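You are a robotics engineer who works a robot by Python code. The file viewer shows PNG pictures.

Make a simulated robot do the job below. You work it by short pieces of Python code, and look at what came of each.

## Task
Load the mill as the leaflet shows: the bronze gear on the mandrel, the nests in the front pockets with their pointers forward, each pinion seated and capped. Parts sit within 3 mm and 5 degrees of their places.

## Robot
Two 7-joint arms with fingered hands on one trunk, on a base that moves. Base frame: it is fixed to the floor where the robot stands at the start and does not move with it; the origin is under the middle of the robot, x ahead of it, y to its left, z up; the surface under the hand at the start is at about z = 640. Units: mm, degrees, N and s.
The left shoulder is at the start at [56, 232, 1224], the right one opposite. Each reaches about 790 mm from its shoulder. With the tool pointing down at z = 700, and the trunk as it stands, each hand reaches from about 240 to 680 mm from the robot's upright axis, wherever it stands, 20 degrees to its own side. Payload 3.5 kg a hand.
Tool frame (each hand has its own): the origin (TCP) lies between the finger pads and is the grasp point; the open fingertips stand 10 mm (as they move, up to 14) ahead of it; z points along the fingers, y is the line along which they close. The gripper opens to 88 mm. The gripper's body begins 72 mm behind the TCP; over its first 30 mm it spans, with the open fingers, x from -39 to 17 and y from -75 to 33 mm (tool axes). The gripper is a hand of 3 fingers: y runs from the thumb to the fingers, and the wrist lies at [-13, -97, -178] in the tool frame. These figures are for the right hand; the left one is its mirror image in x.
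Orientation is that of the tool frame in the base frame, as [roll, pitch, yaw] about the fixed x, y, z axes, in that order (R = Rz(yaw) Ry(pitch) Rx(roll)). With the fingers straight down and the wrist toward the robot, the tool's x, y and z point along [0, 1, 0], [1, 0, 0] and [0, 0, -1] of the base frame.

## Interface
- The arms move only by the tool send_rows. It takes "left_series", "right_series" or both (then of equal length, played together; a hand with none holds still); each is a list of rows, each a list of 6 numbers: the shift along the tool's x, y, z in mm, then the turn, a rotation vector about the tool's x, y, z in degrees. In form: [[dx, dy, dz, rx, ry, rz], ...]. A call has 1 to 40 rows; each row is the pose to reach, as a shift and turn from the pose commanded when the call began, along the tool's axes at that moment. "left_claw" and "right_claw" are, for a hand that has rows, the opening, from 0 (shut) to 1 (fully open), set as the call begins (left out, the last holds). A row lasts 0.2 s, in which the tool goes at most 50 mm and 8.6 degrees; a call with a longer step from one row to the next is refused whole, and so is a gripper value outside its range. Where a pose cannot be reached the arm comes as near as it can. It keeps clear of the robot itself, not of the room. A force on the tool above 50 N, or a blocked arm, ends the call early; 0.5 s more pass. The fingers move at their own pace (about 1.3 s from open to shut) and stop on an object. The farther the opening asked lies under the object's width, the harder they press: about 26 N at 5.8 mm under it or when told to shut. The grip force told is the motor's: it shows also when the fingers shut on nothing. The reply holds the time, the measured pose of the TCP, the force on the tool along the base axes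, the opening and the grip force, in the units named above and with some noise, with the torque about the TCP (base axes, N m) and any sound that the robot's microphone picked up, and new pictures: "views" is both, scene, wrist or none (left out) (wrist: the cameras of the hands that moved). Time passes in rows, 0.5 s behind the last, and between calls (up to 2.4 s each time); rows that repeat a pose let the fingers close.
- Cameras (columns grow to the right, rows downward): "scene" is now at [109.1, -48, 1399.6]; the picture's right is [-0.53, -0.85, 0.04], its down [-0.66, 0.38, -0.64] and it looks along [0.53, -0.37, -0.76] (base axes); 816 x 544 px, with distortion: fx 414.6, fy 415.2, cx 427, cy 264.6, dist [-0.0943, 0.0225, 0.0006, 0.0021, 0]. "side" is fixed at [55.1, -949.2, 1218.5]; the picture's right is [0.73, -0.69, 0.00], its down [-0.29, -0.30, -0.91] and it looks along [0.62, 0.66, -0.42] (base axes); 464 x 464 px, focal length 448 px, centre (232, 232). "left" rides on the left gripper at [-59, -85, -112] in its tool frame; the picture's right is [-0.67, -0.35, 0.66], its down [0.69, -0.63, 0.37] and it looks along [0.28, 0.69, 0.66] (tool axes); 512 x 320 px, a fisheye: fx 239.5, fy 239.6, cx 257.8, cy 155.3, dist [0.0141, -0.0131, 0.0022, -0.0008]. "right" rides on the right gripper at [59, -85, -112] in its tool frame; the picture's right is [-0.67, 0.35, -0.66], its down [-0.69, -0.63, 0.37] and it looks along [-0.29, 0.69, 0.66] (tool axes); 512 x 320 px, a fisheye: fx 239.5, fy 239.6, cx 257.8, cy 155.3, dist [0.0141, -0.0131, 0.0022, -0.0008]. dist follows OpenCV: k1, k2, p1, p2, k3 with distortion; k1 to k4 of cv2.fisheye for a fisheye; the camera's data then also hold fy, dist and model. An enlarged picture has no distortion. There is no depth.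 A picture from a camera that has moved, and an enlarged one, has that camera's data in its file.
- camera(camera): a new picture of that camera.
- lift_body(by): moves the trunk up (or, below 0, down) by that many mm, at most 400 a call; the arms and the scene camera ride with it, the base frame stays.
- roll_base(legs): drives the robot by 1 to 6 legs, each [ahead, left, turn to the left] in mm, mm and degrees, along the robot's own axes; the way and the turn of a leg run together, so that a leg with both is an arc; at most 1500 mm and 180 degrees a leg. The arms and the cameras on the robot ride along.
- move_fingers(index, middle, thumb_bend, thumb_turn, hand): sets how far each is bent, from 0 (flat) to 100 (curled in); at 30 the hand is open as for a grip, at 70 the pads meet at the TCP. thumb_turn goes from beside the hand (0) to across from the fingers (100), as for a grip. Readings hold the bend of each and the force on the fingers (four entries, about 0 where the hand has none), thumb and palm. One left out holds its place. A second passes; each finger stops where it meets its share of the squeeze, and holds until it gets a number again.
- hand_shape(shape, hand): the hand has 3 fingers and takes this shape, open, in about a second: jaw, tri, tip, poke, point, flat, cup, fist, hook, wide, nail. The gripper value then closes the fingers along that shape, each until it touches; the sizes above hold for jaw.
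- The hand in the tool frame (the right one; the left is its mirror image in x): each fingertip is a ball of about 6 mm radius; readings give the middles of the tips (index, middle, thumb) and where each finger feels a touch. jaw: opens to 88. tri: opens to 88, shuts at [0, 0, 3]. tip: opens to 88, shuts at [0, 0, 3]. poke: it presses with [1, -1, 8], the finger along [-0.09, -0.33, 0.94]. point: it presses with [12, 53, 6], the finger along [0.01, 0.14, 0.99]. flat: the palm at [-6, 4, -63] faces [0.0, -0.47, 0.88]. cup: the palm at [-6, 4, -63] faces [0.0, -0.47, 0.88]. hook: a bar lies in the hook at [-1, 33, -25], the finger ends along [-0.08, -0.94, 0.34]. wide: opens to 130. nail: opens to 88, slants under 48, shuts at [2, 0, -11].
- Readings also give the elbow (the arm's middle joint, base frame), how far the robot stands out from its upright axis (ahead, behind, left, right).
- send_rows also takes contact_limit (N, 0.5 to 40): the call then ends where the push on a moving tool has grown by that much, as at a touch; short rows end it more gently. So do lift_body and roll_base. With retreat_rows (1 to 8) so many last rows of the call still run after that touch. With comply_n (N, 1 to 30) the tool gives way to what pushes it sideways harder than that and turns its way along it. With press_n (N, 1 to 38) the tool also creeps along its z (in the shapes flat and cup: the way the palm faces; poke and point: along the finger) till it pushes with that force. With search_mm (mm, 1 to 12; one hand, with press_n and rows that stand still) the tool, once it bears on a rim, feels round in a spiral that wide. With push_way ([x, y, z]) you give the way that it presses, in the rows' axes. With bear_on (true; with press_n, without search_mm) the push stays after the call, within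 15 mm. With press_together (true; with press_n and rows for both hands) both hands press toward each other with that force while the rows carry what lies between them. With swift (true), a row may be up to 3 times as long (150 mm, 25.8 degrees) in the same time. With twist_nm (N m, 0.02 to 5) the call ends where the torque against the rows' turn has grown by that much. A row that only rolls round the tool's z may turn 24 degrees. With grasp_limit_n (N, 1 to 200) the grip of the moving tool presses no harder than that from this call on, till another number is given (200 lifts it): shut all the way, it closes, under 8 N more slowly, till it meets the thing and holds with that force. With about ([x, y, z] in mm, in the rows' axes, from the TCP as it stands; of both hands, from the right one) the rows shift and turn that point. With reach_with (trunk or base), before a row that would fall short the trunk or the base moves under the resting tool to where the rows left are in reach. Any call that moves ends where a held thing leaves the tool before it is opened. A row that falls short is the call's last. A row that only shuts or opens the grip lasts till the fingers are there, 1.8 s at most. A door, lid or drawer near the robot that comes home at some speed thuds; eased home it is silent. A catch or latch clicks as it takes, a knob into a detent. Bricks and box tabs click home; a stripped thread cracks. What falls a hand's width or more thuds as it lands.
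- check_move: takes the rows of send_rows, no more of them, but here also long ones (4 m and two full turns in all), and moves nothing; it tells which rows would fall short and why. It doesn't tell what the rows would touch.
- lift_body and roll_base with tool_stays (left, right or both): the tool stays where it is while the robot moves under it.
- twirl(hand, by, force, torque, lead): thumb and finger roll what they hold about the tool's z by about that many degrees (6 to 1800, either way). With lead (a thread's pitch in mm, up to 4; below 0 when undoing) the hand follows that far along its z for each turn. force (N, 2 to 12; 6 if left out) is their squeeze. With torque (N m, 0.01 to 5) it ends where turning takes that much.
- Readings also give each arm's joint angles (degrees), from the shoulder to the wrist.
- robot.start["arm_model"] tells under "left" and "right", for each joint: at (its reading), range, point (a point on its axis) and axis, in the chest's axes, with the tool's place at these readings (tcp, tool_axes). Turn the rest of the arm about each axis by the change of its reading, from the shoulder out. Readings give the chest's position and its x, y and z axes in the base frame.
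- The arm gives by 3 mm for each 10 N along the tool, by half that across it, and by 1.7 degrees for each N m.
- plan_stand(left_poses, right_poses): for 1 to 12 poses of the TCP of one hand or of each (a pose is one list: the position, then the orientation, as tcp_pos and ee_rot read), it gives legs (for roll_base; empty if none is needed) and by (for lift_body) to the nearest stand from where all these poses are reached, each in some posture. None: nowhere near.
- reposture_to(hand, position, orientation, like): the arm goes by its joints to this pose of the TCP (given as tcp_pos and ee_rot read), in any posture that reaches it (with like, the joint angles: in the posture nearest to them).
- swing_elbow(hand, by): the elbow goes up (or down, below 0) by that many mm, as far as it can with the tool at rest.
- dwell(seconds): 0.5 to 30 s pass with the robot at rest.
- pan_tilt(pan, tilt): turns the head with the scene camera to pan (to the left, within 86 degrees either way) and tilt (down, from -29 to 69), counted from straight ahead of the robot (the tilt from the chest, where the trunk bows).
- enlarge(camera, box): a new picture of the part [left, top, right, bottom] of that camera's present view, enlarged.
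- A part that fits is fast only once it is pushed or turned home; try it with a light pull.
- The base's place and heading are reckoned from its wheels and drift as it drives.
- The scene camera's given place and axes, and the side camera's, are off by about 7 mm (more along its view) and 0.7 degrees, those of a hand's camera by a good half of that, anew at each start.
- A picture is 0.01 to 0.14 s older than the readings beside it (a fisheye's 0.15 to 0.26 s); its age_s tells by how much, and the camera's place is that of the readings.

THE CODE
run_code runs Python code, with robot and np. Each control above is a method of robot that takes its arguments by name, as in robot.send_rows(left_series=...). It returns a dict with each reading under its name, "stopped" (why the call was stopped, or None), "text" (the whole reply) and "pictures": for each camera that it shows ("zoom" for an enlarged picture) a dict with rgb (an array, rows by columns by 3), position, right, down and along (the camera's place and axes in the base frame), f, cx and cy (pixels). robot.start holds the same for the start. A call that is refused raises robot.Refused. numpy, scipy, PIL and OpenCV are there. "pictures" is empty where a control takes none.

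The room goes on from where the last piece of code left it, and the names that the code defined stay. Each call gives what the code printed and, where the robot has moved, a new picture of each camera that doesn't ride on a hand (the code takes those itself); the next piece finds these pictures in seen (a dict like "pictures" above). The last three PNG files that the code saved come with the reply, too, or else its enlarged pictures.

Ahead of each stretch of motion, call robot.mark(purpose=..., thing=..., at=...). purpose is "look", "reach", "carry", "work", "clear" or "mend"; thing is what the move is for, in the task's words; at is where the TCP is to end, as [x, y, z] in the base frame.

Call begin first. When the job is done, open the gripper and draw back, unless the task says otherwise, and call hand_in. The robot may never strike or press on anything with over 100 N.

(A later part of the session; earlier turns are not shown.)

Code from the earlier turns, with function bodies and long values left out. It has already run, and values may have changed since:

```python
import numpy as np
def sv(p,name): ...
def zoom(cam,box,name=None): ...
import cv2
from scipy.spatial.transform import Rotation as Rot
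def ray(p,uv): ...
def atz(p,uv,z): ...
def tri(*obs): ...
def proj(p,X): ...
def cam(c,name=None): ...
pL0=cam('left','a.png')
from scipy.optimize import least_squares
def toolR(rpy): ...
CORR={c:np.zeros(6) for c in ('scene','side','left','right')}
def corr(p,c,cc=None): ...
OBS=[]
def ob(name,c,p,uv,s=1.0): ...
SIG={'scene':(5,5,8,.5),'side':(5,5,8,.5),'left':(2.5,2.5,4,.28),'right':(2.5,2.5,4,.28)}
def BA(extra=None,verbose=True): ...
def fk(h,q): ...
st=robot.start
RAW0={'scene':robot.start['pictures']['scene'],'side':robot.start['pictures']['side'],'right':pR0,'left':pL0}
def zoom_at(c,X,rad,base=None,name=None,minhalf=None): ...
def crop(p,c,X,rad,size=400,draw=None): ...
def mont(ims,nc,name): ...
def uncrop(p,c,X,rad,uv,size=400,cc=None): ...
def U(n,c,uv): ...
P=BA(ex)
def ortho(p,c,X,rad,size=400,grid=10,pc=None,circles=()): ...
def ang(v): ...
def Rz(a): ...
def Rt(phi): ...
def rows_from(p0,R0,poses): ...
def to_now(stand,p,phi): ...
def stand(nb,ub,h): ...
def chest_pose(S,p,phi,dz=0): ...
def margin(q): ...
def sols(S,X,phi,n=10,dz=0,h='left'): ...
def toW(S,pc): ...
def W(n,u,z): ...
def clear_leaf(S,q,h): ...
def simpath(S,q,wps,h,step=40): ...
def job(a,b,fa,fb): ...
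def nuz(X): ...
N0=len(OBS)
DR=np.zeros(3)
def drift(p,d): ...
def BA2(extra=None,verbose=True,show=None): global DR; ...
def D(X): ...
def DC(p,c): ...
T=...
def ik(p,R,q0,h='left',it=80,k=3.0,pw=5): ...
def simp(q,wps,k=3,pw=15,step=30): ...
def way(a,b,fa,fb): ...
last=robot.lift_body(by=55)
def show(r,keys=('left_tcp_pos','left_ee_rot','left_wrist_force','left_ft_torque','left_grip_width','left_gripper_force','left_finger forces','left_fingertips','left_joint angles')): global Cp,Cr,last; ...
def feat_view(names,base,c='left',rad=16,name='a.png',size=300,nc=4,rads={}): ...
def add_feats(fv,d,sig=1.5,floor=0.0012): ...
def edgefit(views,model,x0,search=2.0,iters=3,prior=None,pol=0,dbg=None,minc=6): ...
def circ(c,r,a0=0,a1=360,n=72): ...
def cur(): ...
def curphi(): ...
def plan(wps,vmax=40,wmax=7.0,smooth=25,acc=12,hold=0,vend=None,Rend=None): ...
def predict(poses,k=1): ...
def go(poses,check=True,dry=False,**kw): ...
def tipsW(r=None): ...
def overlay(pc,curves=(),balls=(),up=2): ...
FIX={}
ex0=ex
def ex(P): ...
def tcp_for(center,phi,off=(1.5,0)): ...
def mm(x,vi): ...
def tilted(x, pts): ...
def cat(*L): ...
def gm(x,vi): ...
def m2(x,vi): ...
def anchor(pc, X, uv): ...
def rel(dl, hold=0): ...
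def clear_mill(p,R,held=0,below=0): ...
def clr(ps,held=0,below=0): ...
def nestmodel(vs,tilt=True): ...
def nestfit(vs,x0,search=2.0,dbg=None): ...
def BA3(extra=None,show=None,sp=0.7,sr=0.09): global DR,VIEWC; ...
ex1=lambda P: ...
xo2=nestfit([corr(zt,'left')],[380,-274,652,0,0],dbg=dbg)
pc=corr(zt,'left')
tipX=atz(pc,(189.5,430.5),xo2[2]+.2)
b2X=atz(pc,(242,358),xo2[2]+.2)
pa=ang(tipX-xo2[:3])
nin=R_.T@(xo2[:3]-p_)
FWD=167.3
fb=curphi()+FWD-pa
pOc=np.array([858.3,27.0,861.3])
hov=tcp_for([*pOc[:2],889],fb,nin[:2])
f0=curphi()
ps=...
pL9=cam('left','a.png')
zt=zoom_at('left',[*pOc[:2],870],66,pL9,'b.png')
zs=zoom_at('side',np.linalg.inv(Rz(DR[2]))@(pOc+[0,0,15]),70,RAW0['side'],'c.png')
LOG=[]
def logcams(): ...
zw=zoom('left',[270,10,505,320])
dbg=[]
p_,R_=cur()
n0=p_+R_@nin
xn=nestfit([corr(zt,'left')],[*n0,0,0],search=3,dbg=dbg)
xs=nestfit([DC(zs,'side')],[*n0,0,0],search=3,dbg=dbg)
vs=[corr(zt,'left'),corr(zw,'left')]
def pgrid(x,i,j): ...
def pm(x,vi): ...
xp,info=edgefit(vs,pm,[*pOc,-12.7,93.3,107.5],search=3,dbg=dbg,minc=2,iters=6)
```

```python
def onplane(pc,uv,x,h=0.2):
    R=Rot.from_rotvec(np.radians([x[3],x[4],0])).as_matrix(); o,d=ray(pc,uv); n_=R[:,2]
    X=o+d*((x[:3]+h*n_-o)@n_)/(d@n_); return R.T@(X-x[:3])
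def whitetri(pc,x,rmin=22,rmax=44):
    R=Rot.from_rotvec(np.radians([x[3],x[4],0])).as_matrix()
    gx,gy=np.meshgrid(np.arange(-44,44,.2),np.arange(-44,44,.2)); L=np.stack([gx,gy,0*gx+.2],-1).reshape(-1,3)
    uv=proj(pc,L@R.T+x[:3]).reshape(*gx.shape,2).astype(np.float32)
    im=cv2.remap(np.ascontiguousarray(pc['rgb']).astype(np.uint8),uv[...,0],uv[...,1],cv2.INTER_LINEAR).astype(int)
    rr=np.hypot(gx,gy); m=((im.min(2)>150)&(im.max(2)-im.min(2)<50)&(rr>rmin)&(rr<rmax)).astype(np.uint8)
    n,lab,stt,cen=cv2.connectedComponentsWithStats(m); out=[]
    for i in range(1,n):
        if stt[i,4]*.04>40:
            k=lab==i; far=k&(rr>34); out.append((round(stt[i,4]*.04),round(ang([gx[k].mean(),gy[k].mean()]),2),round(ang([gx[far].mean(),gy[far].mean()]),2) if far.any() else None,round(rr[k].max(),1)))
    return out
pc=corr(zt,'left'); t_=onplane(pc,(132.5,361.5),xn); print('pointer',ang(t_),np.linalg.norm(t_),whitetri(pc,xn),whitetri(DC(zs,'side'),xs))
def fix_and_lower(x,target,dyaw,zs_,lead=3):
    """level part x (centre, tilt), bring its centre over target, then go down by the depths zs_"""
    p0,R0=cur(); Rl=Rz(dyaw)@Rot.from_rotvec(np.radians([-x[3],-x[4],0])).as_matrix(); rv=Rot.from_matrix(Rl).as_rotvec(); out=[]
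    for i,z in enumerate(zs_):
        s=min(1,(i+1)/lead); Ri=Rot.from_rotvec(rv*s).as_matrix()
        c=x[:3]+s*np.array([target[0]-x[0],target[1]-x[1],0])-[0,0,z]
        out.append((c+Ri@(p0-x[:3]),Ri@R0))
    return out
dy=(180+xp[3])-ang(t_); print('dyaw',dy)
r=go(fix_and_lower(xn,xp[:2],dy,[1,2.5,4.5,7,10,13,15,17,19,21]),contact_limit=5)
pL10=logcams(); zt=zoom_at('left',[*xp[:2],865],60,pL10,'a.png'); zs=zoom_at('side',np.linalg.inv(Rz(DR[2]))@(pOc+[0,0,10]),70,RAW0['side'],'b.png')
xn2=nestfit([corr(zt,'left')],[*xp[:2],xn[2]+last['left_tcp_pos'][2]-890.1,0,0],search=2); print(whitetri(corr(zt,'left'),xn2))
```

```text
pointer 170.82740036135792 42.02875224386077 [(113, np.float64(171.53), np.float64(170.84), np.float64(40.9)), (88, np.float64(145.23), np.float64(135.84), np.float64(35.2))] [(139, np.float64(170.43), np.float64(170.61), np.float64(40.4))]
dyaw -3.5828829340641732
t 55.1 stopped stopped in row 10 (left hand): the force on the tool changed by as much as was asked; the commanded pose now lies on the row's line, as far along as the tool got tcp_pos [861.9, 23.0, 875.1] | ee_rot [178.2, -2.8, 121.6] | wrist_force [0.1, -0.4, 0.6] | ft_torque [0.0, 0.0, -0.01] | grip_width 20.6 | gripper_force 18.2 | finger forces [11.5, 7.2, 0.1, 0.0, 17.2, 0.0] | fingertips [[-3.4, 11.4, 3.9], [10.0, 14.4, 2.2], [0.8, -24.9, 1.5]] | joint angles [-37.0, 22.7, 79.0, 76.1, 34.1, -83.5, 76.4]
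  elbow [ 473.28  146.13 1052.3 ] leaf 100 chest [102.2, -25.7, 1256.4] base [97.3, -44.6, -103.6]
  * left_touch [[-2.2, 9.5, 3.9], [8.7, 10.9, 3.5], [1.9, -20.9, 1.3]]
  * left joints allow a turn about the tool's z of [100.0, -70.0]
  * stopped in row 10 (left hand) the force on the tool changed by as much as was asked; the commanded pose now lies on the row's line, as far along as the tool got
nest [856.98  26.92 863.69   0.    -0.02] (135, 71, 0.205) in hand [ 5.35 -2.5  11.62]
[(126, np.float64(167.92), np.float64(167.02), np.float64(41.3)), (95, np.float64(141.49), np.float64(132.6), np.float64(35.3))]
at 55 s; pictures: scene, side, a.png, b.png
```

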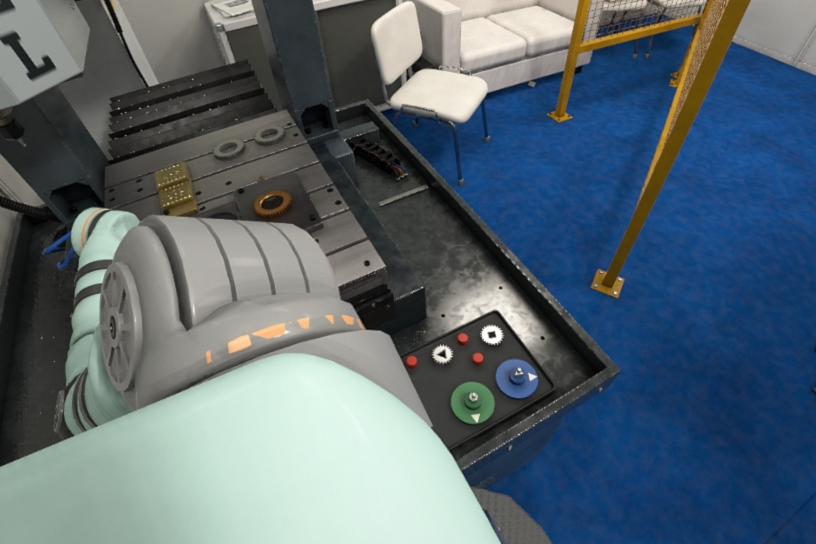

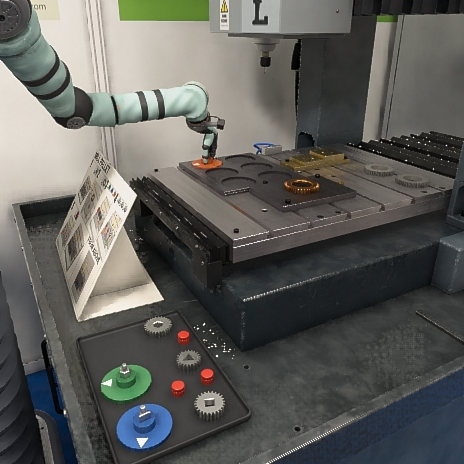

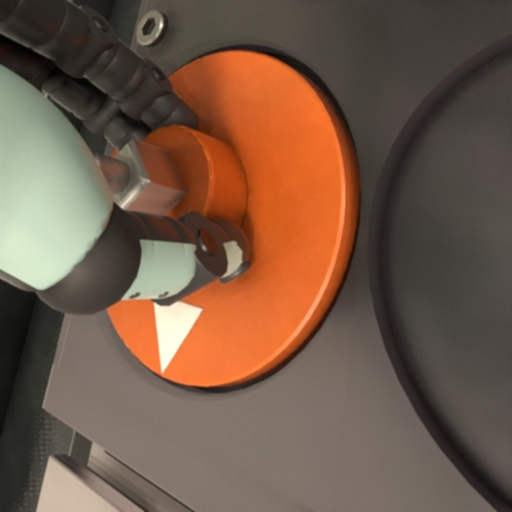

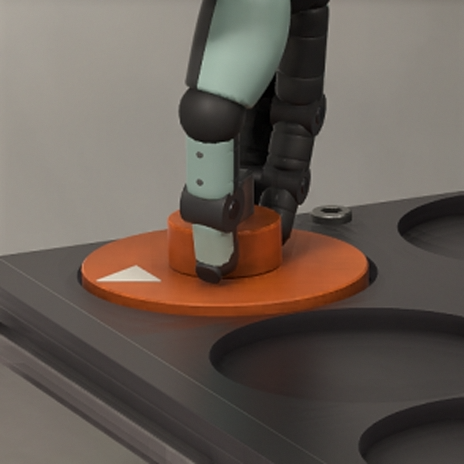

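```python
robot.mark(purpose='clear',thing='orange nest',at=[862.0,23.0,925.0])
r=robot.send_rows(left_series=[[0]*6],left_claw=0.6); show(r)
pL11=logcams(); zt=zoom_at('left',[*xp[:2],865],60,pL11,'a.png')
xO=nestfit([corr(zt,'left')],xn2,search=2); print(whitetri(corr(zt,'left'),xO))
T['B']=np.r_[P['Bpin'][:2],664.5]; T['G']=np.r_[P['Gpin'][:2],664.5]
p_,R_=cur(); f0=curphi(); fa=-8
hov=tcp_for(T['B'],fa,(2,-3))+[0,0,44]
ps=plan([(p_+[0,0,68],f0),(W(760,-90,935),5),(W(610,-310,900),-12),(W(450,-385,770),fa),(hov,fa)],smooth=22,hold=2)
print(len(ps),predict(ps)); print(clr(ps)); print(np.array([p-p_ for p,R in ps[:7]]).round())
go(ps,dry=True)
for l in LOG:
    print(toolR(l[1]).T@(l[2]['position']-np.array(l[0])),l[3],l[4])
```

```text
t 57.4 stopped None tcp_pos [861.5, 22.9, 874.8] | ee_rot [178.2, -2.8, 121.6] | wrist_force [-0.4, 0.0, 1.7] | ft_torque [-0.01, 0.01, -0.01] | grip_width 52.9 | gripper_force 0.1 | finger forces [0.0, 0.1, 0.0, 0.0, 0.7, 0.1] | fingertips [[-4.6, 31.8, 3.9], [9.5, 32.5, 3.8], [-0.2, -33.0, 2.1]] | joint angles [-37.0, 22.7, 79.0, 76.0, 34.1, -83.5, 76.4]
  elbow [ 471.18  143.6  1054.6 ] leaf 99 chest [102.8, -26.1, 1255.7] base [97.3, -44.6, -103.6]
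  * left_mean force [0.41, 0.05, 0.52]
  * left_touch [None, None, [-2.9, -35.6, 9.5]]
  * right_mean force [0.13, 0.0, -0.06]
  * left joints allow a turn about the tool's z of [90.0, -70.0]
nest [857.1   26.81 863.63  -0.15   0.12] (138, 77, 0.169) in hand [ 5.09 -2.06 11.37]
[(289, np.float64(157.49), np.float64(155.83), np.float64(41.2)), (57, np.float64(94.09), np.float64(94.09), np.float64(44.0))]
29 pred err 0.0 margin 19 leaf 66 q [  10.   -3.    5.   74.   -9. -103.  131.] elbow [ 330. -113.  960.]
[  6.  24.  53.  67.  67.  66.  66.  66.  55.  48.  48.  53.  62.  59.  53.  51.  64.  75.  81.  94. 102. 122. 145. 159. 167. 171. 173. 173. 173.]
[[  -0.   -0.    6.]
 [  -0.   -0.   24.]
 [  -2.   -4.   53.]
 [ -17.  -35.   67.]
 [ -35.  -70.   66.]
 [ -53. -106.   65.]
 [ -71. -142.   64.]]
29 rows; every row is in reach pred err 0.0 margin 19 leaf 66 q [  10.   -3.    5.   74.   -9. -103.  131.] elbow [ 330. -113.  960.]
[ -60.75  -84.2  -112.1 ] [-374.4, -261.8, 1098.9] [-298.5 -193.5 1212. ]
[ -59.42  -83.63 -111.31] [-374.7, -261.9, 1098.8] [-298.9 -193.6 1211.8]
[ -59.46  -83.55 -111.41] [-375.8, -261.7, 1098.9] [-297.5 -192.5 1211.6]
at 57 s; pictures: scene, side, a.png
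```

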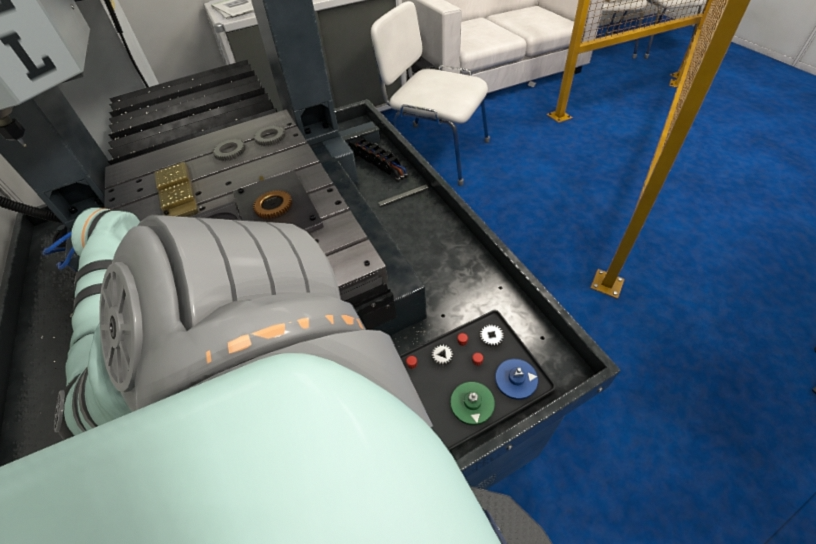

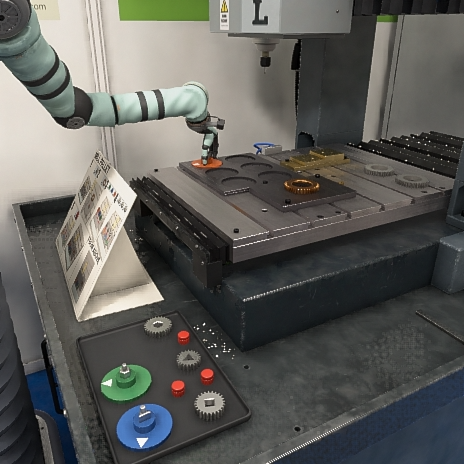

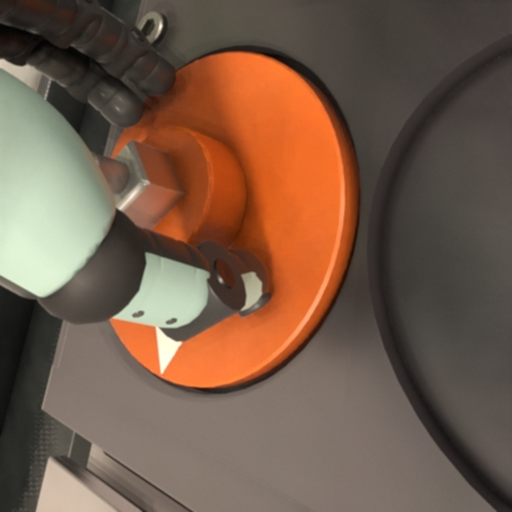

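```python
robot.mark(purpose='reach',thing='blue nest',at=[float(x) for x in hov-[0,0,44]])
r=go(ps)
pL12=logcams(); sv(pL12,'b.png'); zt=zoom_at('left',[*T['B'][:2],662],50,pL12)
dbg=[]; xb=nestfit([corr(zt,'left')],[*T['B'][:2],652.8,0,0],search=3,dbg=dbg); print(whitetri(corr(zt,'left'),xb))
zso=zoom_at('side',np.linalg.inv(Rz(DR[2]))@(pOc+[0,0,15]),60,RAW0['side'],'c.png')
xs=nestfit([DC(zso,'side')],[857,28,864,0,0],search=2,dbg=dbg); print(whitetri(DC(zso,'side'),xs)); mont(dbg,2,'a.png')
```

```text
t 64.1 stopped None tcp_pos [331.5, -480.0, 707.0] | ee_rot [179.8, -0.1, 81.8] | wrist_force [0.0, 1.0, 0.3] | ft_torque [-0.04, -0.03, 0.03] | grip_width 53.2 | gripper_force 0.0 | finger forces [0.0, 0.0, 0.0, 0.0, 0.0, 0.0] | fingertips [[-4.6, 31.8, 3.9], [9.5, 32.5, 3.8], [-0.2, -33.0, 2.1]] | joint angles [9.2, 5.2, -5.8, 74.8, 5.0, -109.5, 140.7]
  elbow [ 366.32 -114.49  965.8 ] leaf 131 chest [100.3, -28.7, 1257.6] base [97.3, -44.6, -103.6]
  * left_mean force [-0.09, -0.14, -0.02]
  * right_mean force [0.06, -0.18, -0.1]
  * left joints allow a turn about the tool's z of [360.0, -50.0]
nest [ 328.85 -475.62  652.27    0.06   -0.07] (131, 116, 0.043) in hand [ 3.86 -3.43 54.73]
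[(162, np.float64(-128.88), np.float64(-128.87), np.float64(41.8)), (49, np.float64(27.67), np.float64(28.41), np.float64(34.5)), (92, np.float64(75.39), np.float64(75.39), np.float64(44.0))]
nest [857.5   27.07 863.78   0.08  -0.2 ] (136, 94, 0.112) in hand [ 577.18  448.84 -154.2 ]
[(141, np.float64(166.99), np.float64(167.0), np.float64(41.0))]
at 64 s; pictures: scene, side, b.png, c.png, a.png
```

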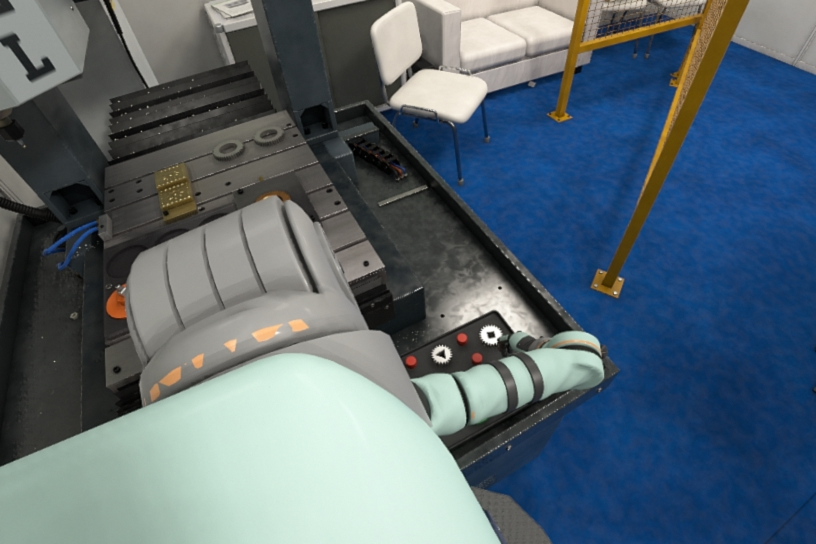

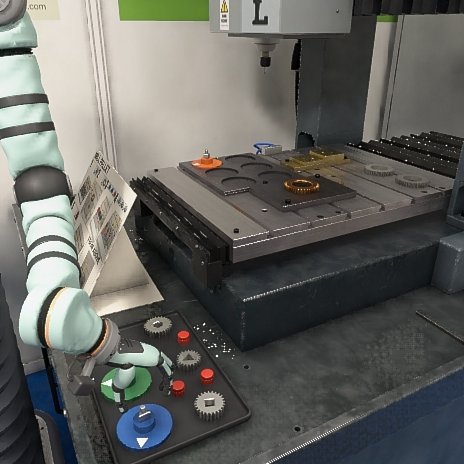

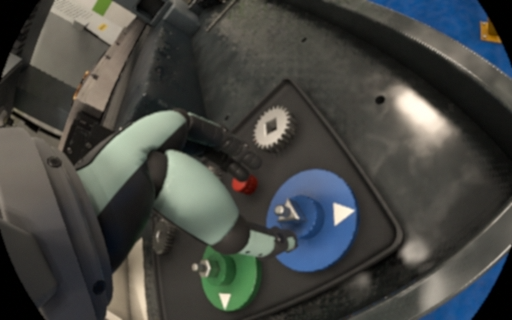

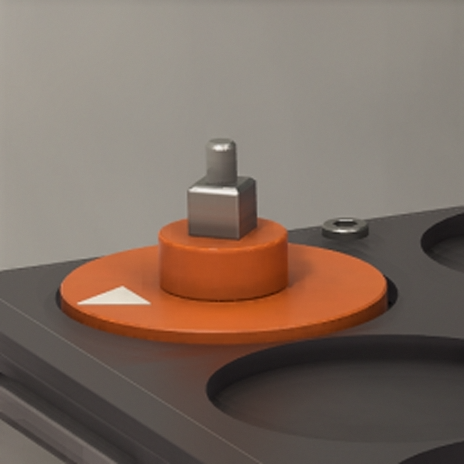

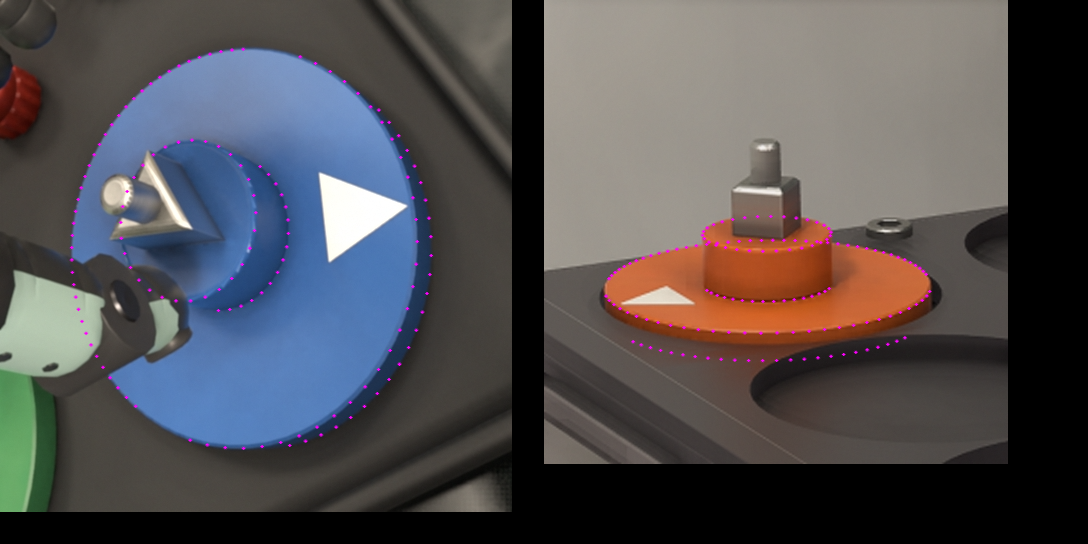

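```python
def camaxes(p): return np.stack([p['right'],p['down'],p['along']],1)
samples=[(l[1],l[2]) for l in LOG]+[(st['left_ee_rot'],pL0)]
RC=Rot.from_matrix([toolR(e).T@camaxes(p) for e,p in samples]); print('scatter deg',np.degrees((RC*RC.mean().inv()).as_rotvec()).round(2))
RC=RC.mean().as_matrix(); C0t=np.array([-59.3,-84.7,-111.8])
def HC(p):
    """hand camera placed rigidly on the tool pose as read"""
    p_,R_=cur(); Rc=(Rot.from_matrix([R_@RC,camaxes(p)]).mean()).as_matrix()
    q=dict(p); q['position']=p_+R_@C0t; M=R_@RC
    q['right'],q['down'],q['along']=M[:,0],M[:,1],M[:,2]
    return corr(q,'left')
xb=nestfit([HC(zt)],xb,search=1); print(whitetri(HC(zt),xb))
def grasp_at(center,phi,off,limit,hold=4):
    tg_=tcp_for(center,phi,off)
    r=go(plan([(tg_+[0,0,22],phi),(tg_,phi)],vmax=10,acc=4,smooth=5),contact_limit=4)
    if r['stopped']: return r
    r=robot.send_rows(left_series=[[0]*6]*hold,left_claw=0.0,grasp_limit_n=limit); show(r); return r
r=grasp_at([*xb[:2],xb[2]+11.8],-8,(2.0,-0.5),16,hold=6)
pL13=logcams(); zt=zoom_at('left',[*T['B'][:2],658],52,pL13)
dbg=[]; xb2=nestfit([HC(zt)],xb,search=3,dbg=dbg); print(whitetri(HC(zt),xb2)); mont(dbg,1,'a.png')
```

```text
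scatter deg [[ 0.02 -0.06 -0.04]
 [-0.04 -0.03 -0.  ]
 [ 0.   -0.02  0.02]
 [-0.    0.05  0.07]
 [ 0.02  0.05 -0.05]]
nest [ 330.15 -476.88  651.31   -0.03   -0.04] (132, 115, 0.041) in hand [ 2.8  -1.97 55.69]
[(161, np.float64(-128.79), np.float64(-128.78), np.float64(41.8)), (50, np.float64(27.71), np.float64(28.5), np.float64(34.5)), (92, np.float64(75.44), np.float64(75.44), np.float64(44.0))]
t 66.5 stopped None tcp_pos [329.3, -477.9, 665.3] | ee_rot [179.9, 0.2, 81.8] | wrist_force [-0.5, 1.1, -0.7] | ft_torque [-0.03, -0.01, 0.04] | grip_width 53.2 | gripper_force 0.0 | finger forces [0.0, 0.0, 0.1, 0.0, 0.1, 0.0] | fingertips [[-4.6, 31.8, 3.9], [9.5, 32.5, 3.8], [-0.2, -33.0, 2.1]] | joint angles [12.1, 6.2, -8.6, 62.3, 2.3, -99.1, 143.1]
  elbow [ 371.08 -130.43  966.8 ] leaf 136 chest [100.3, -28.7, 1257.6] base [97.3, -44.6, -103.6]
  * left joints allow a turn about the tool's z of [210.0, -40.0]
t 69.2 stopped None tcp_pos [329.3, -478.2, 665.4] | ee_rot [179.9, 0.2, 81.8] | wrist_force [0.2, 0.6, -1.1] | ft_torque [0.02, 0.01, 0.01] | grip_width 24.3 | gripper_force 15.0 | finger forces [8.7, 4.6, 0.0, 0.0, 13.4, 0.0] | fingertips [[-5.3, 16.1, 3.3], [10.4, 15.9, 3.4], [-0.5, -23.5, 2.9]] | joint angles [12.1, 6.2, -8.6, 62.3, 2.3, -99.1, 143.0]
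  elbow [ 371.08 -130.43  966.8 ] leaf 136 chest [100.3, -28.9, 1257.7] base [97.3, -44.6, -103.6]
  * left_mean force [0.11, 0.11, -0.09]
  * left_touch [[-3.7, 13.5, 2.9], [7.9, 12.1, 2.9], [0.2, -19.5, 3.5]]
  * right_mean force [-0.01, -0.06, -0.12]
  * left joints allow a turn about the tool's z of [210.0, -40.0]
nest [ 328.45 -476.93  653.25    0.15   -0.26] (126, 104, 0.067) in hand [ 1.18 -1.04 12.15]
[(161, np.float64(-128.53), np.float64(-128.49), np.float64(41.9)), (129, np.float64(104.39), np.float64(95.2), np.float64(34.8))]
at 69 s; pictures: scene, side, a.png
```

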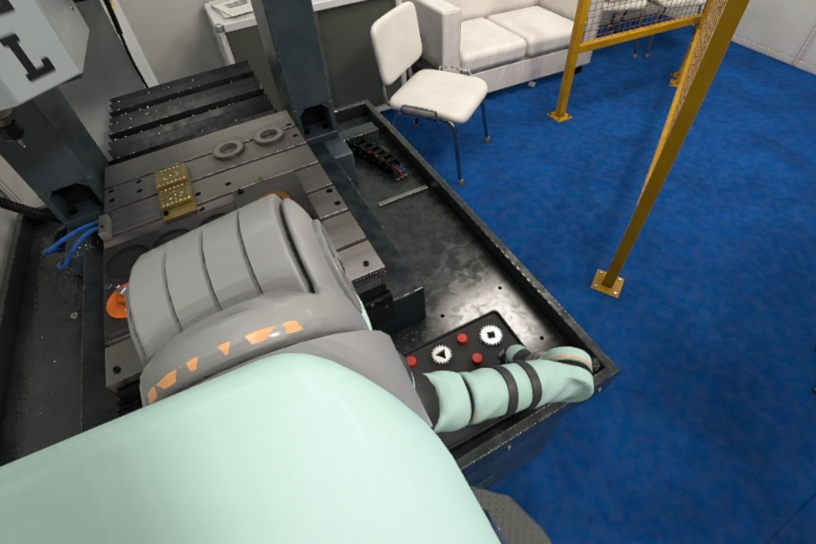

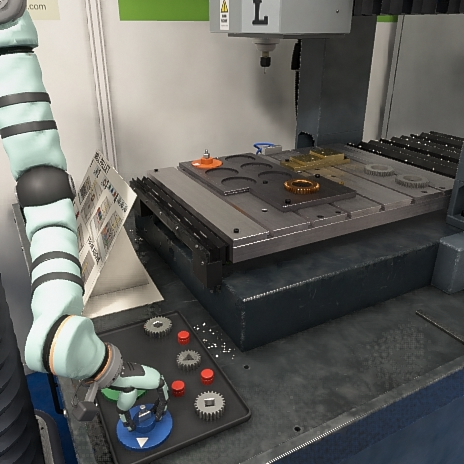

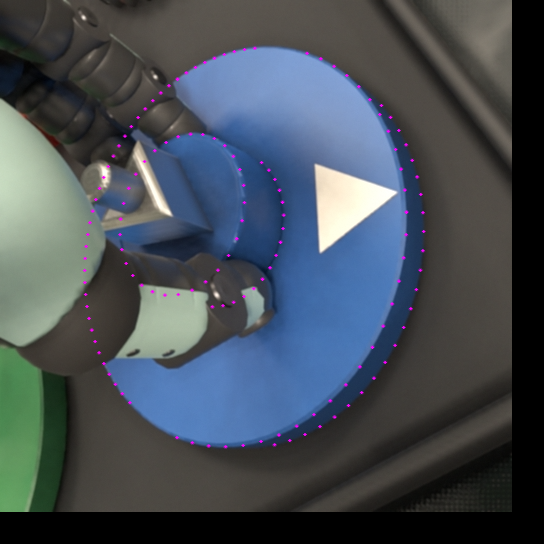

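```python
def carry_nest(x,pa,pk,thing,vias):
    p_,R_=cur(); nin=R_.T@(x[:3]-p_); f0=curphi(); d=(167.2-pa+180)%360-180; fb=f0+d
    hov=tcp_for([*pk[:2],878.5+nin[2]],fb,nin[:2]+[0.7,0])
    robot.mark(purpose='carry',thing=thing,at=[float(v) for v in hov-[0,0,15]])
    ps=plan([(p_+[0,0,60],f0)]+[(v,f0+d*s) for v,s in vias]+[(hov+[0,0,28],fb),(hov,fb)],smooth=22,hold=2)
    print(len(ps),predict(ps)); c=clr(ps,43,20); print(c); assert c[:-5].min()>15
    go(ps); return nin
pBc=pgrid(xp,1,0)+[0,0.5,0.5]
nin=carry_nest(xb2,-128.5,pBc,'blue nest to the middle front pocket',[(W(470,-385,790),.15),(W(620,-305,910),.45),(W(775,-40,925),.85)])
pL14=logcams(); sv(pL14,'b.png'); zt=zoom_at('left',[*pBc[:2],870],66,pL14); zw=zoom_at('left',[*pBc[:2],862],130,pL14); zs=zoom_at('side',np.linalg.inv(Rz(DR[2]))@(pBc+[0,0,15]),70,RAW0['side'])
dbg=[]; p_,R_=cur(); n0=p_+R_@nin
xn=nestfit([HC(zt)],[*n0,0,0],search=3,dbg=dbg); xs=nestfit([DC(zs,'side')],[*n0,0,0],search=3,dbg=dbg); print(whitetri(HC(zt),xn))
dbg.append(cv2.resize(overlay(HC(zw),[circ(pgrid(xp,i,j),45.05)[0] for i in range(3) for j in range(2)]),(544,544),interpolation=cv2.INTER_AREA))
mont([cv2.convertScaleAbs(d,alpha=1.4) for d in dbg],3,'a.png')
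```

```text
27 pred err 0.0 margin 0 leaf 50 q [-53.  36.  62.  56. 124. -73. -52.] elbow [ 513.  185. 1138.]
[174. 174. 171. 157. 139. 120.  97.  70.  46.  41.  42.  42.  44.  46.  48.  50.  37.  27.  24.  30.  37.  34.  23.  12.   8.   8.   8.]
t 75.3 stopped None tcp_pos [834.4, -63.3, 887.9] | ee_rot [179.9, 0.4, 17.7] | wrist_force [0.1, 0.2, -1.7] | ft_torque [0.01, -0.01, -0.03] | grip_width 23.6 | gripper_force 15.9 | finger forces [9.4, 6.7, 0.1, 0.0, 15.0, 0.0] | fingertips [[-5.3, 16.1, 3.3], [8.7, 16.0, 3.9], [0.9, -23.4, 2.2]] | joint angles [-48.4, 33.6, 70.0, 55.7, 117.2, -79.7, -48.8]
  elbow [ 509.34  176.49 1121.1 ] leaf 153 chest [102.7, -25.7, 1257.0] base [97.3, -44.6, -103.6]
  * left_mean force [0.05, 0.24, -1.96]
  * left_touch [[-3.0, 12.8, 3.2], [8.6, 13.3, 3.9], [1.5, -20.8, 2.8]]
  * right_mean force [-0.22, 0.05, 0.16]
  * left joints allow a turn about the tool's z of [30.0, -190.0]
nest [836.25 -61.58 875.12  -0.23   0.77] (129, 100, 0.09) in hand [ 2.38 -1.09 12.76]
nest [840.7  -54.35 873.83   0.26   0.7 ] (136, 98, 0.133) in hand [ 8.82 -6.63 14.  ]
[(159, np.float64(165.4), np.float64(165.36), np.float64(41.6))]
at 75 s; pictures: scene, side, b.png, a.png
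```

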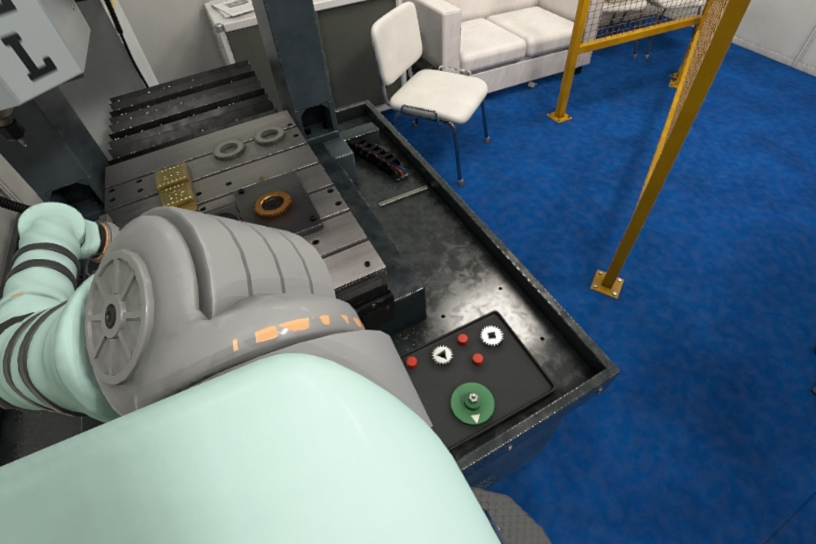

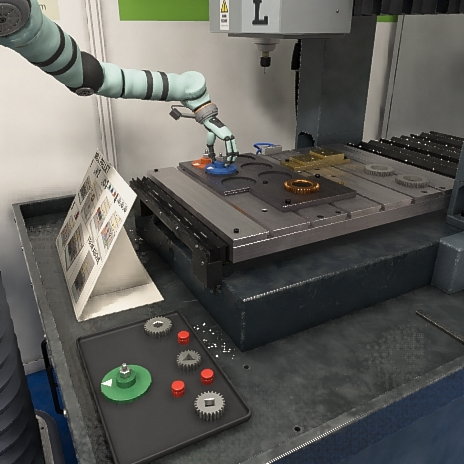

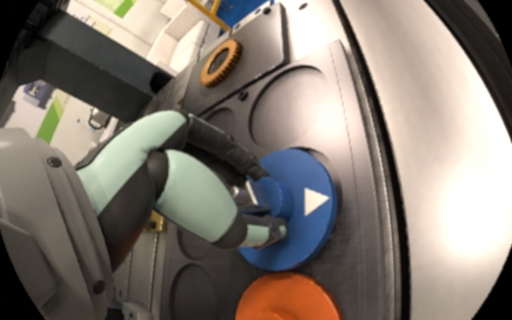

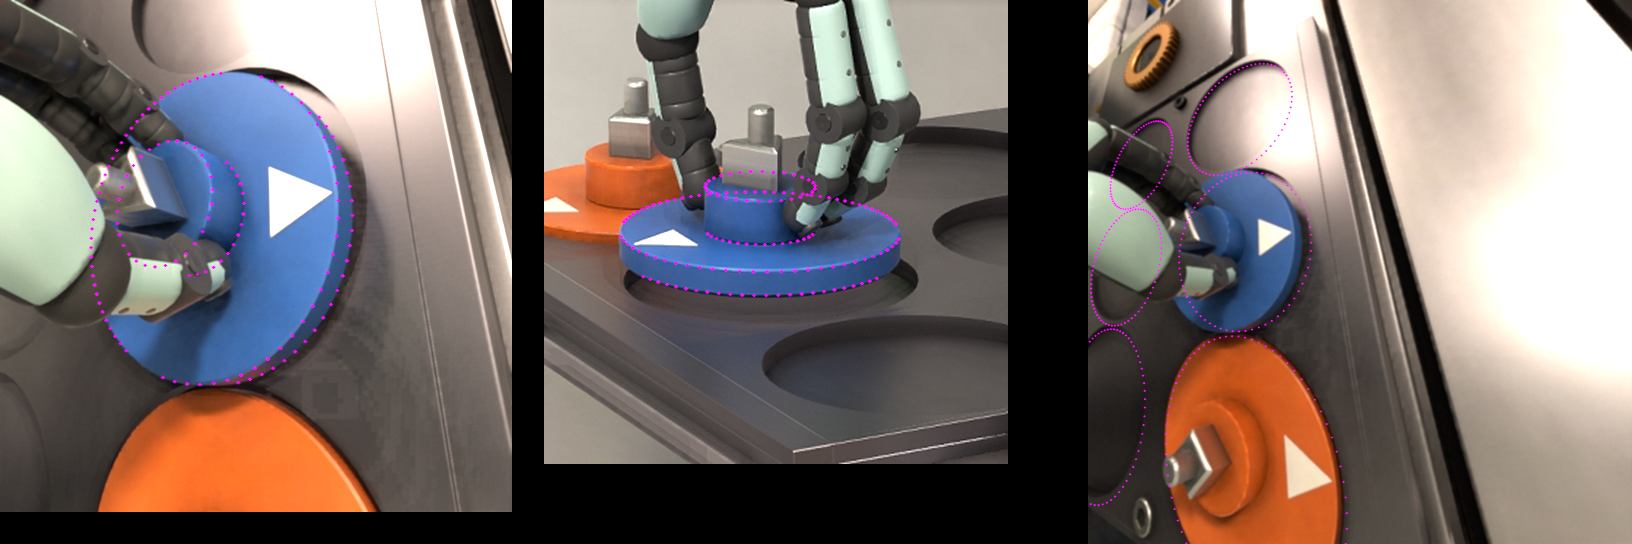

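```python
zg_=zoom_at('left',pgrid(xp,2,0),55,pL14); zo_=zoom_at('left',[857,27,870],52,pL14)
dbg=[]
vs=[HC(zt),HC(zg_)]
def pm(x,vi):
    xx=np.r_[x[:3],x[3],x[4],108.6]
    if vi==0: return cat(circ(pgrid(xx,0,0),45.05,150,265,50),circ(pgrid(xx,1,0),45.05,30,130,30))
    return circ(pgrid(xx,1,0),45.05)
xq,info=edgefit(vs,pm,[*pBc,-12.7,92.6],search=2.5,dbg=dbg,minc=2,iters=6,prior=lambda x:np.array([(x[3]+12.76)/.1,(x[4]-92.6)/.1])); print('pocket hand',xq,info)
vs=[DC(zs,'side')]
def pm2(x,vi):
    xx=np.r_[x[:2],861,-12.76,x[2],108.6]
    return cat(circ(pgrid(xx,0,0),45.05,100,340,60),circ(pgrid(xx,1,0),45.05,0,200,50),circ(pgrid(xx,0,1),45.05,60,200,30))
xq2,info=edgefit(vs,pm2,[*pBc[:2],92.6],search=2.5,dbg=dbg,minc=2,iters=6); print('pocket side',xq2,info)
vs=[DC(zs,'side')]
f=nestmodel(vs,True); xs2,info=edgefit(vs,lambda x,vi:f(np.r_[x[:2],xn[2],xn[3:5],13.35,7.97],vi),xn[:2],search=2,iters=5); print('nest side at same z',xs2,info)
print('offset hand',xq[:2]-xn[:2],'side',xq2[:2]-xs2)
xo3=nestfit([HC(zo_)],[857,27,863.7,0,0],dbg=dbg)
mont([cv2.convertScaleAbs(d,alpha=1.2) for d in dbg],2,'a.png')
```

```text
pocket hand [835.48 -67.35 861.1  -12.83  92.42] (152, 141, 0.055)
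pocket side [836.82 -63.87  92.35] (130, 102, 0.071)
nest side at same z [837.66 -58.13] (137, 94, 0.158)
offset hand [-0.77 -5.76] side [-0.83 -5.74]
nest [856.54  27.55 863.9    0.01  -1.57] (50, 17, 0.255) in hand [ 48.88 -79.86  23.52]
at 75 s; pictures: a.png
```

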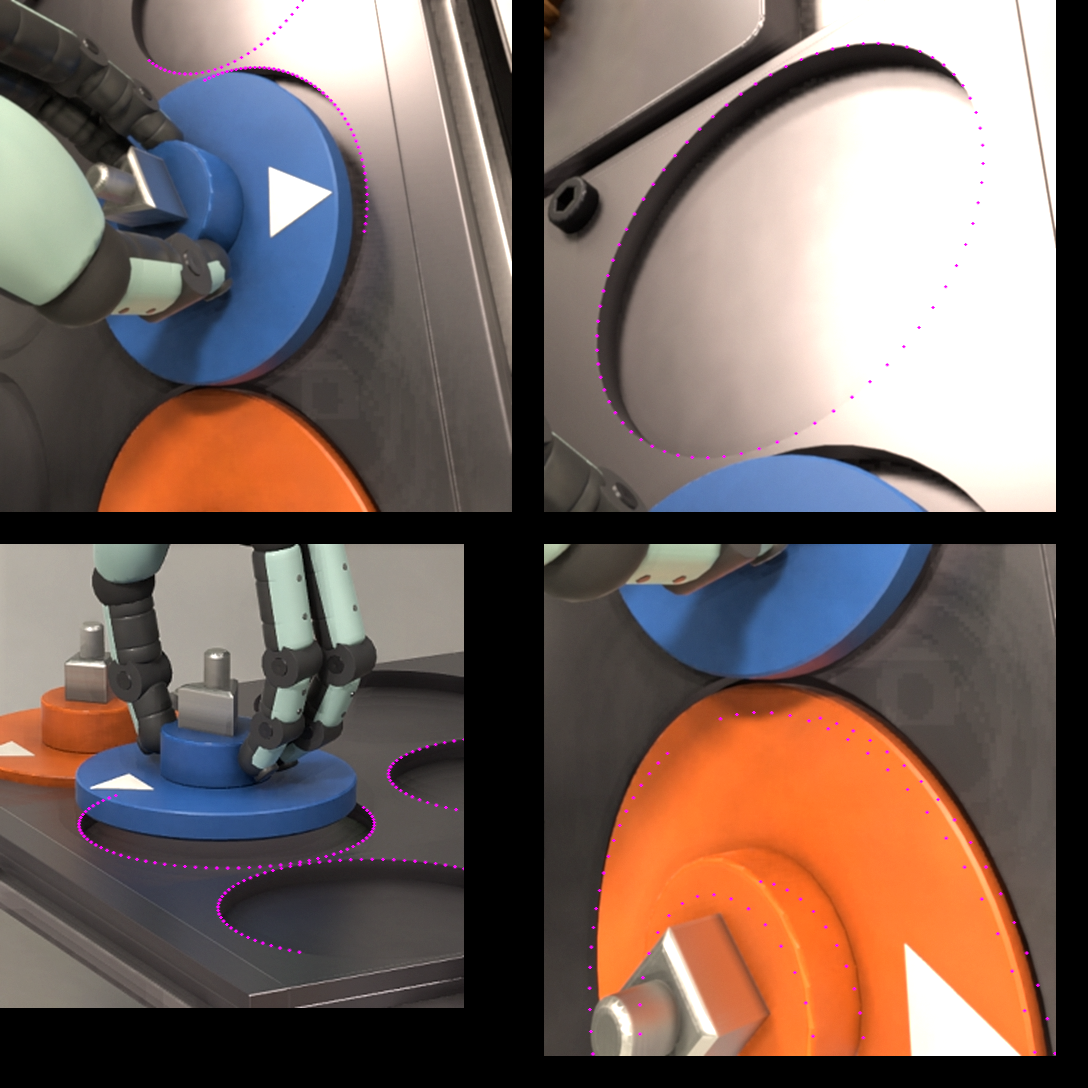

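```python
z0=last['left_tcp_pos'][2]
r=go(fix_and_lower(xn,xq[:2],167.2-165.4,[0,0.5,1.5,3.5,6,9,11,13,15,17]),contact_limit=5)
pL15=logcams(); zt=zoom_at('left',[*xq[:2],865],60,pL15,'a.png'); zs=zoom_at('side',np.linalg.inv(Rz(DR[2]))@(pBc+[0,0,10]),70,RAW0['side'],'b.png')
def nestmodel(vs,tilt=True,bottom=None):
    def f(x,vi):
        a=ang(vs[vi]['position']-x[:3]); xx=x if tilt else np.r_[x[:3],0,0]
        L=[circ([0,0,-.3],42.5,a+100,a+260,40),circ([0,0,-.7],42.9,a-80,a+80,30),circ([0,0,0],17,a-70,a+70,16),circ([0,0,x[-2]],16.8,n=30)]
        if BOTTOM: L.append(circ([0,0,-x[-1]],42.9,a-55,a+55,24))
        return tilted(xx,cat(*L))
    return f
BOTTOM=False
xn2=nestfit([HC(zt)],[*xq[:2],xn[2]+last['left_tcp_pos'][2]-z0,0,0],search=2); print(whitetri(HC(zt),xn2))
```

```text
t 77.6 stopped stopped in row 9 (left hand): the force on the tool changed by as much as was asked; the commanded pose now lies on the row's line, as far along as the tool got tcp_pos [833.0, -69.6, 879.1] | ee_rot [180.0, -0.3, 19.5] | wrist_force [2.1, 2.1, -0.2] | ft_torque [-0.01, 0.01, -0.01] | grip_width 23.3 | gripper_force 15.4 | finger forces [9.0, 7.2, 0.0, 0.1, 16.0, 0.1] | fingertips [[-5.3, 16.1, 3.3], [9.1, 15.0, 2.1], [0.9, -23.4, 2.2]] | joint angles [-47.8, 32.4, 69.2, 58.0, 114.3, -76.2, -47.5]
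  elbow [ 504.06  174.46 1113.  ] leaf 146 chest [102.8, -25.3, 1257.0] base [97.3, -44.6, -103.6]
  * left_touch [[-3.3, 12.4, 2.7], [8.4, 12.0, 3.0], [1.4, -20.5, 3.6]]
  * left joints allow a turn about the tool's z of [30.0, -190.0]
  * stopped in row 9 (left hand) the force on the tool changed by as much as was asked; the commanded pose now lies on the row's line, as far along as the tool got
nest [833.8  -67.71 866.63  -1.11   4.02] (101, 74, 0.117) in hand [ 1.32 -1.51 12.48]
[(48, np.float64(-41.6), np.float64(-46.99), np.float64(38.2)), (159, np.float64(168.19), np.float64(168.14), np.float64(41.7))]
at 78 s; pictures: scene, side, a.png, b.png
```

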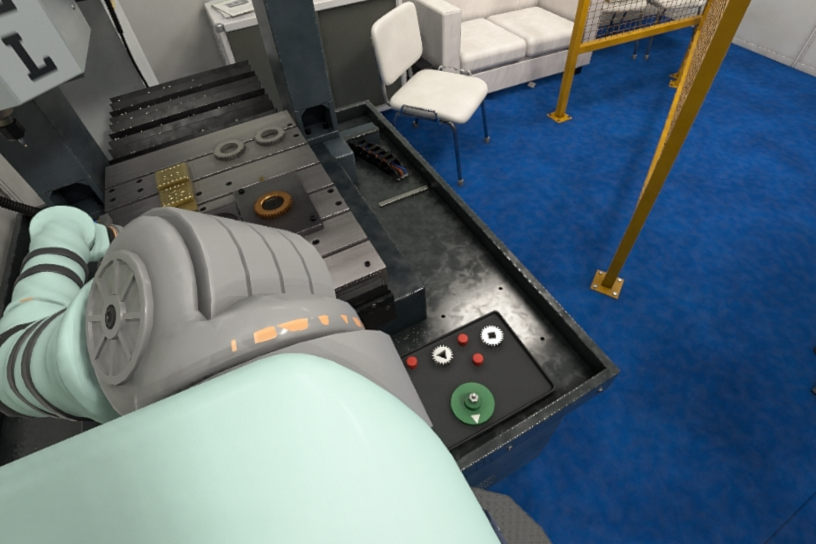

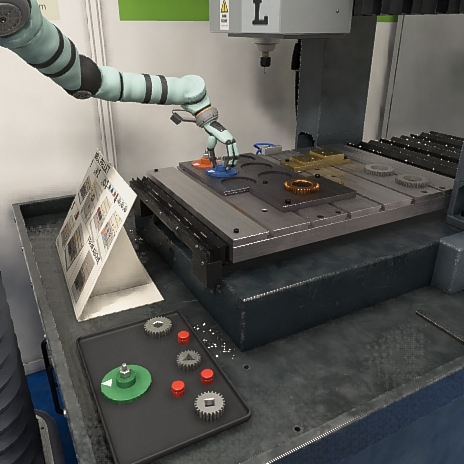

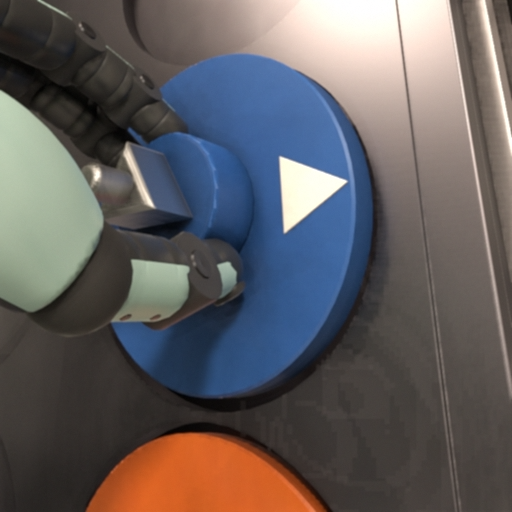

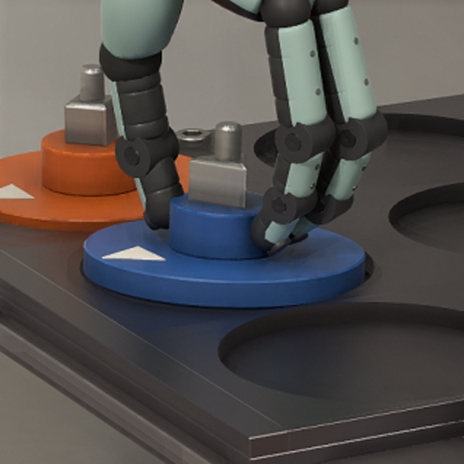

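```python
zg_=zoom_at('left',pgrid(xp,2,0),55,pL15); dbg=[]
vs=[HC(zt),HC(zg_)]
def pm(x,vi):
    xx=np.r_[x[:3],x[3],x[4],108.6]
    if vi==0: return cat(circ(pgrid(xx,0,0),45.05,60,120,30),circ(pgrid(xx,1,0),45.05,30,130,30))
    return circ(pgrid(xx,1,0),45.05)
xq3,info=edgefit(vs,pm,xq,search=2.0,dbg=dbg,minc=2,iters=6,prior=lambda x:np.array([(x[3]+12.8)/.1,(x[4]-92.4)/.1])); print('pocket hand',xq3,info)
BOTTOM=True
xn2=nestfit([HC(zt)],xn2,search=1,dbg=dbg)
vs=[DC(zs,'side')]; f=nestmodel(vs,True); xs2,info=edgefit(vs,lambda x,vi:f(np.r_[x[:2],xn2[2],x[2:4],13.35,7.97],vi),[835,-64,*xn2[3:]],search=2,iters=5,dbg=dbg); print('nest side',xs2,info)
print('offset hand',xq3[:2]-xn2[:2],'side',xq2[:2]-xs2[:2])
mont([cv2.convertScaleAbs(d,alpha=1.3) for d in dbg],2,'a.png')
```

```text
pocket hand [835.27 -67.3  859.82 -12.86  92.36] (130, 112, 0.058)
nest [833.9  -67.76 866.6   -1.22   3.86] (129, 88, 0.109) in hand [ 1.4  -1.44 12.51]
nest side [837.01 -62.71  -1.26   3.95] (137, 90, 0.127)
offset hand [1.36 0.45] side [-0.18 -1.16]
at 78 s; pictures: a.png
```

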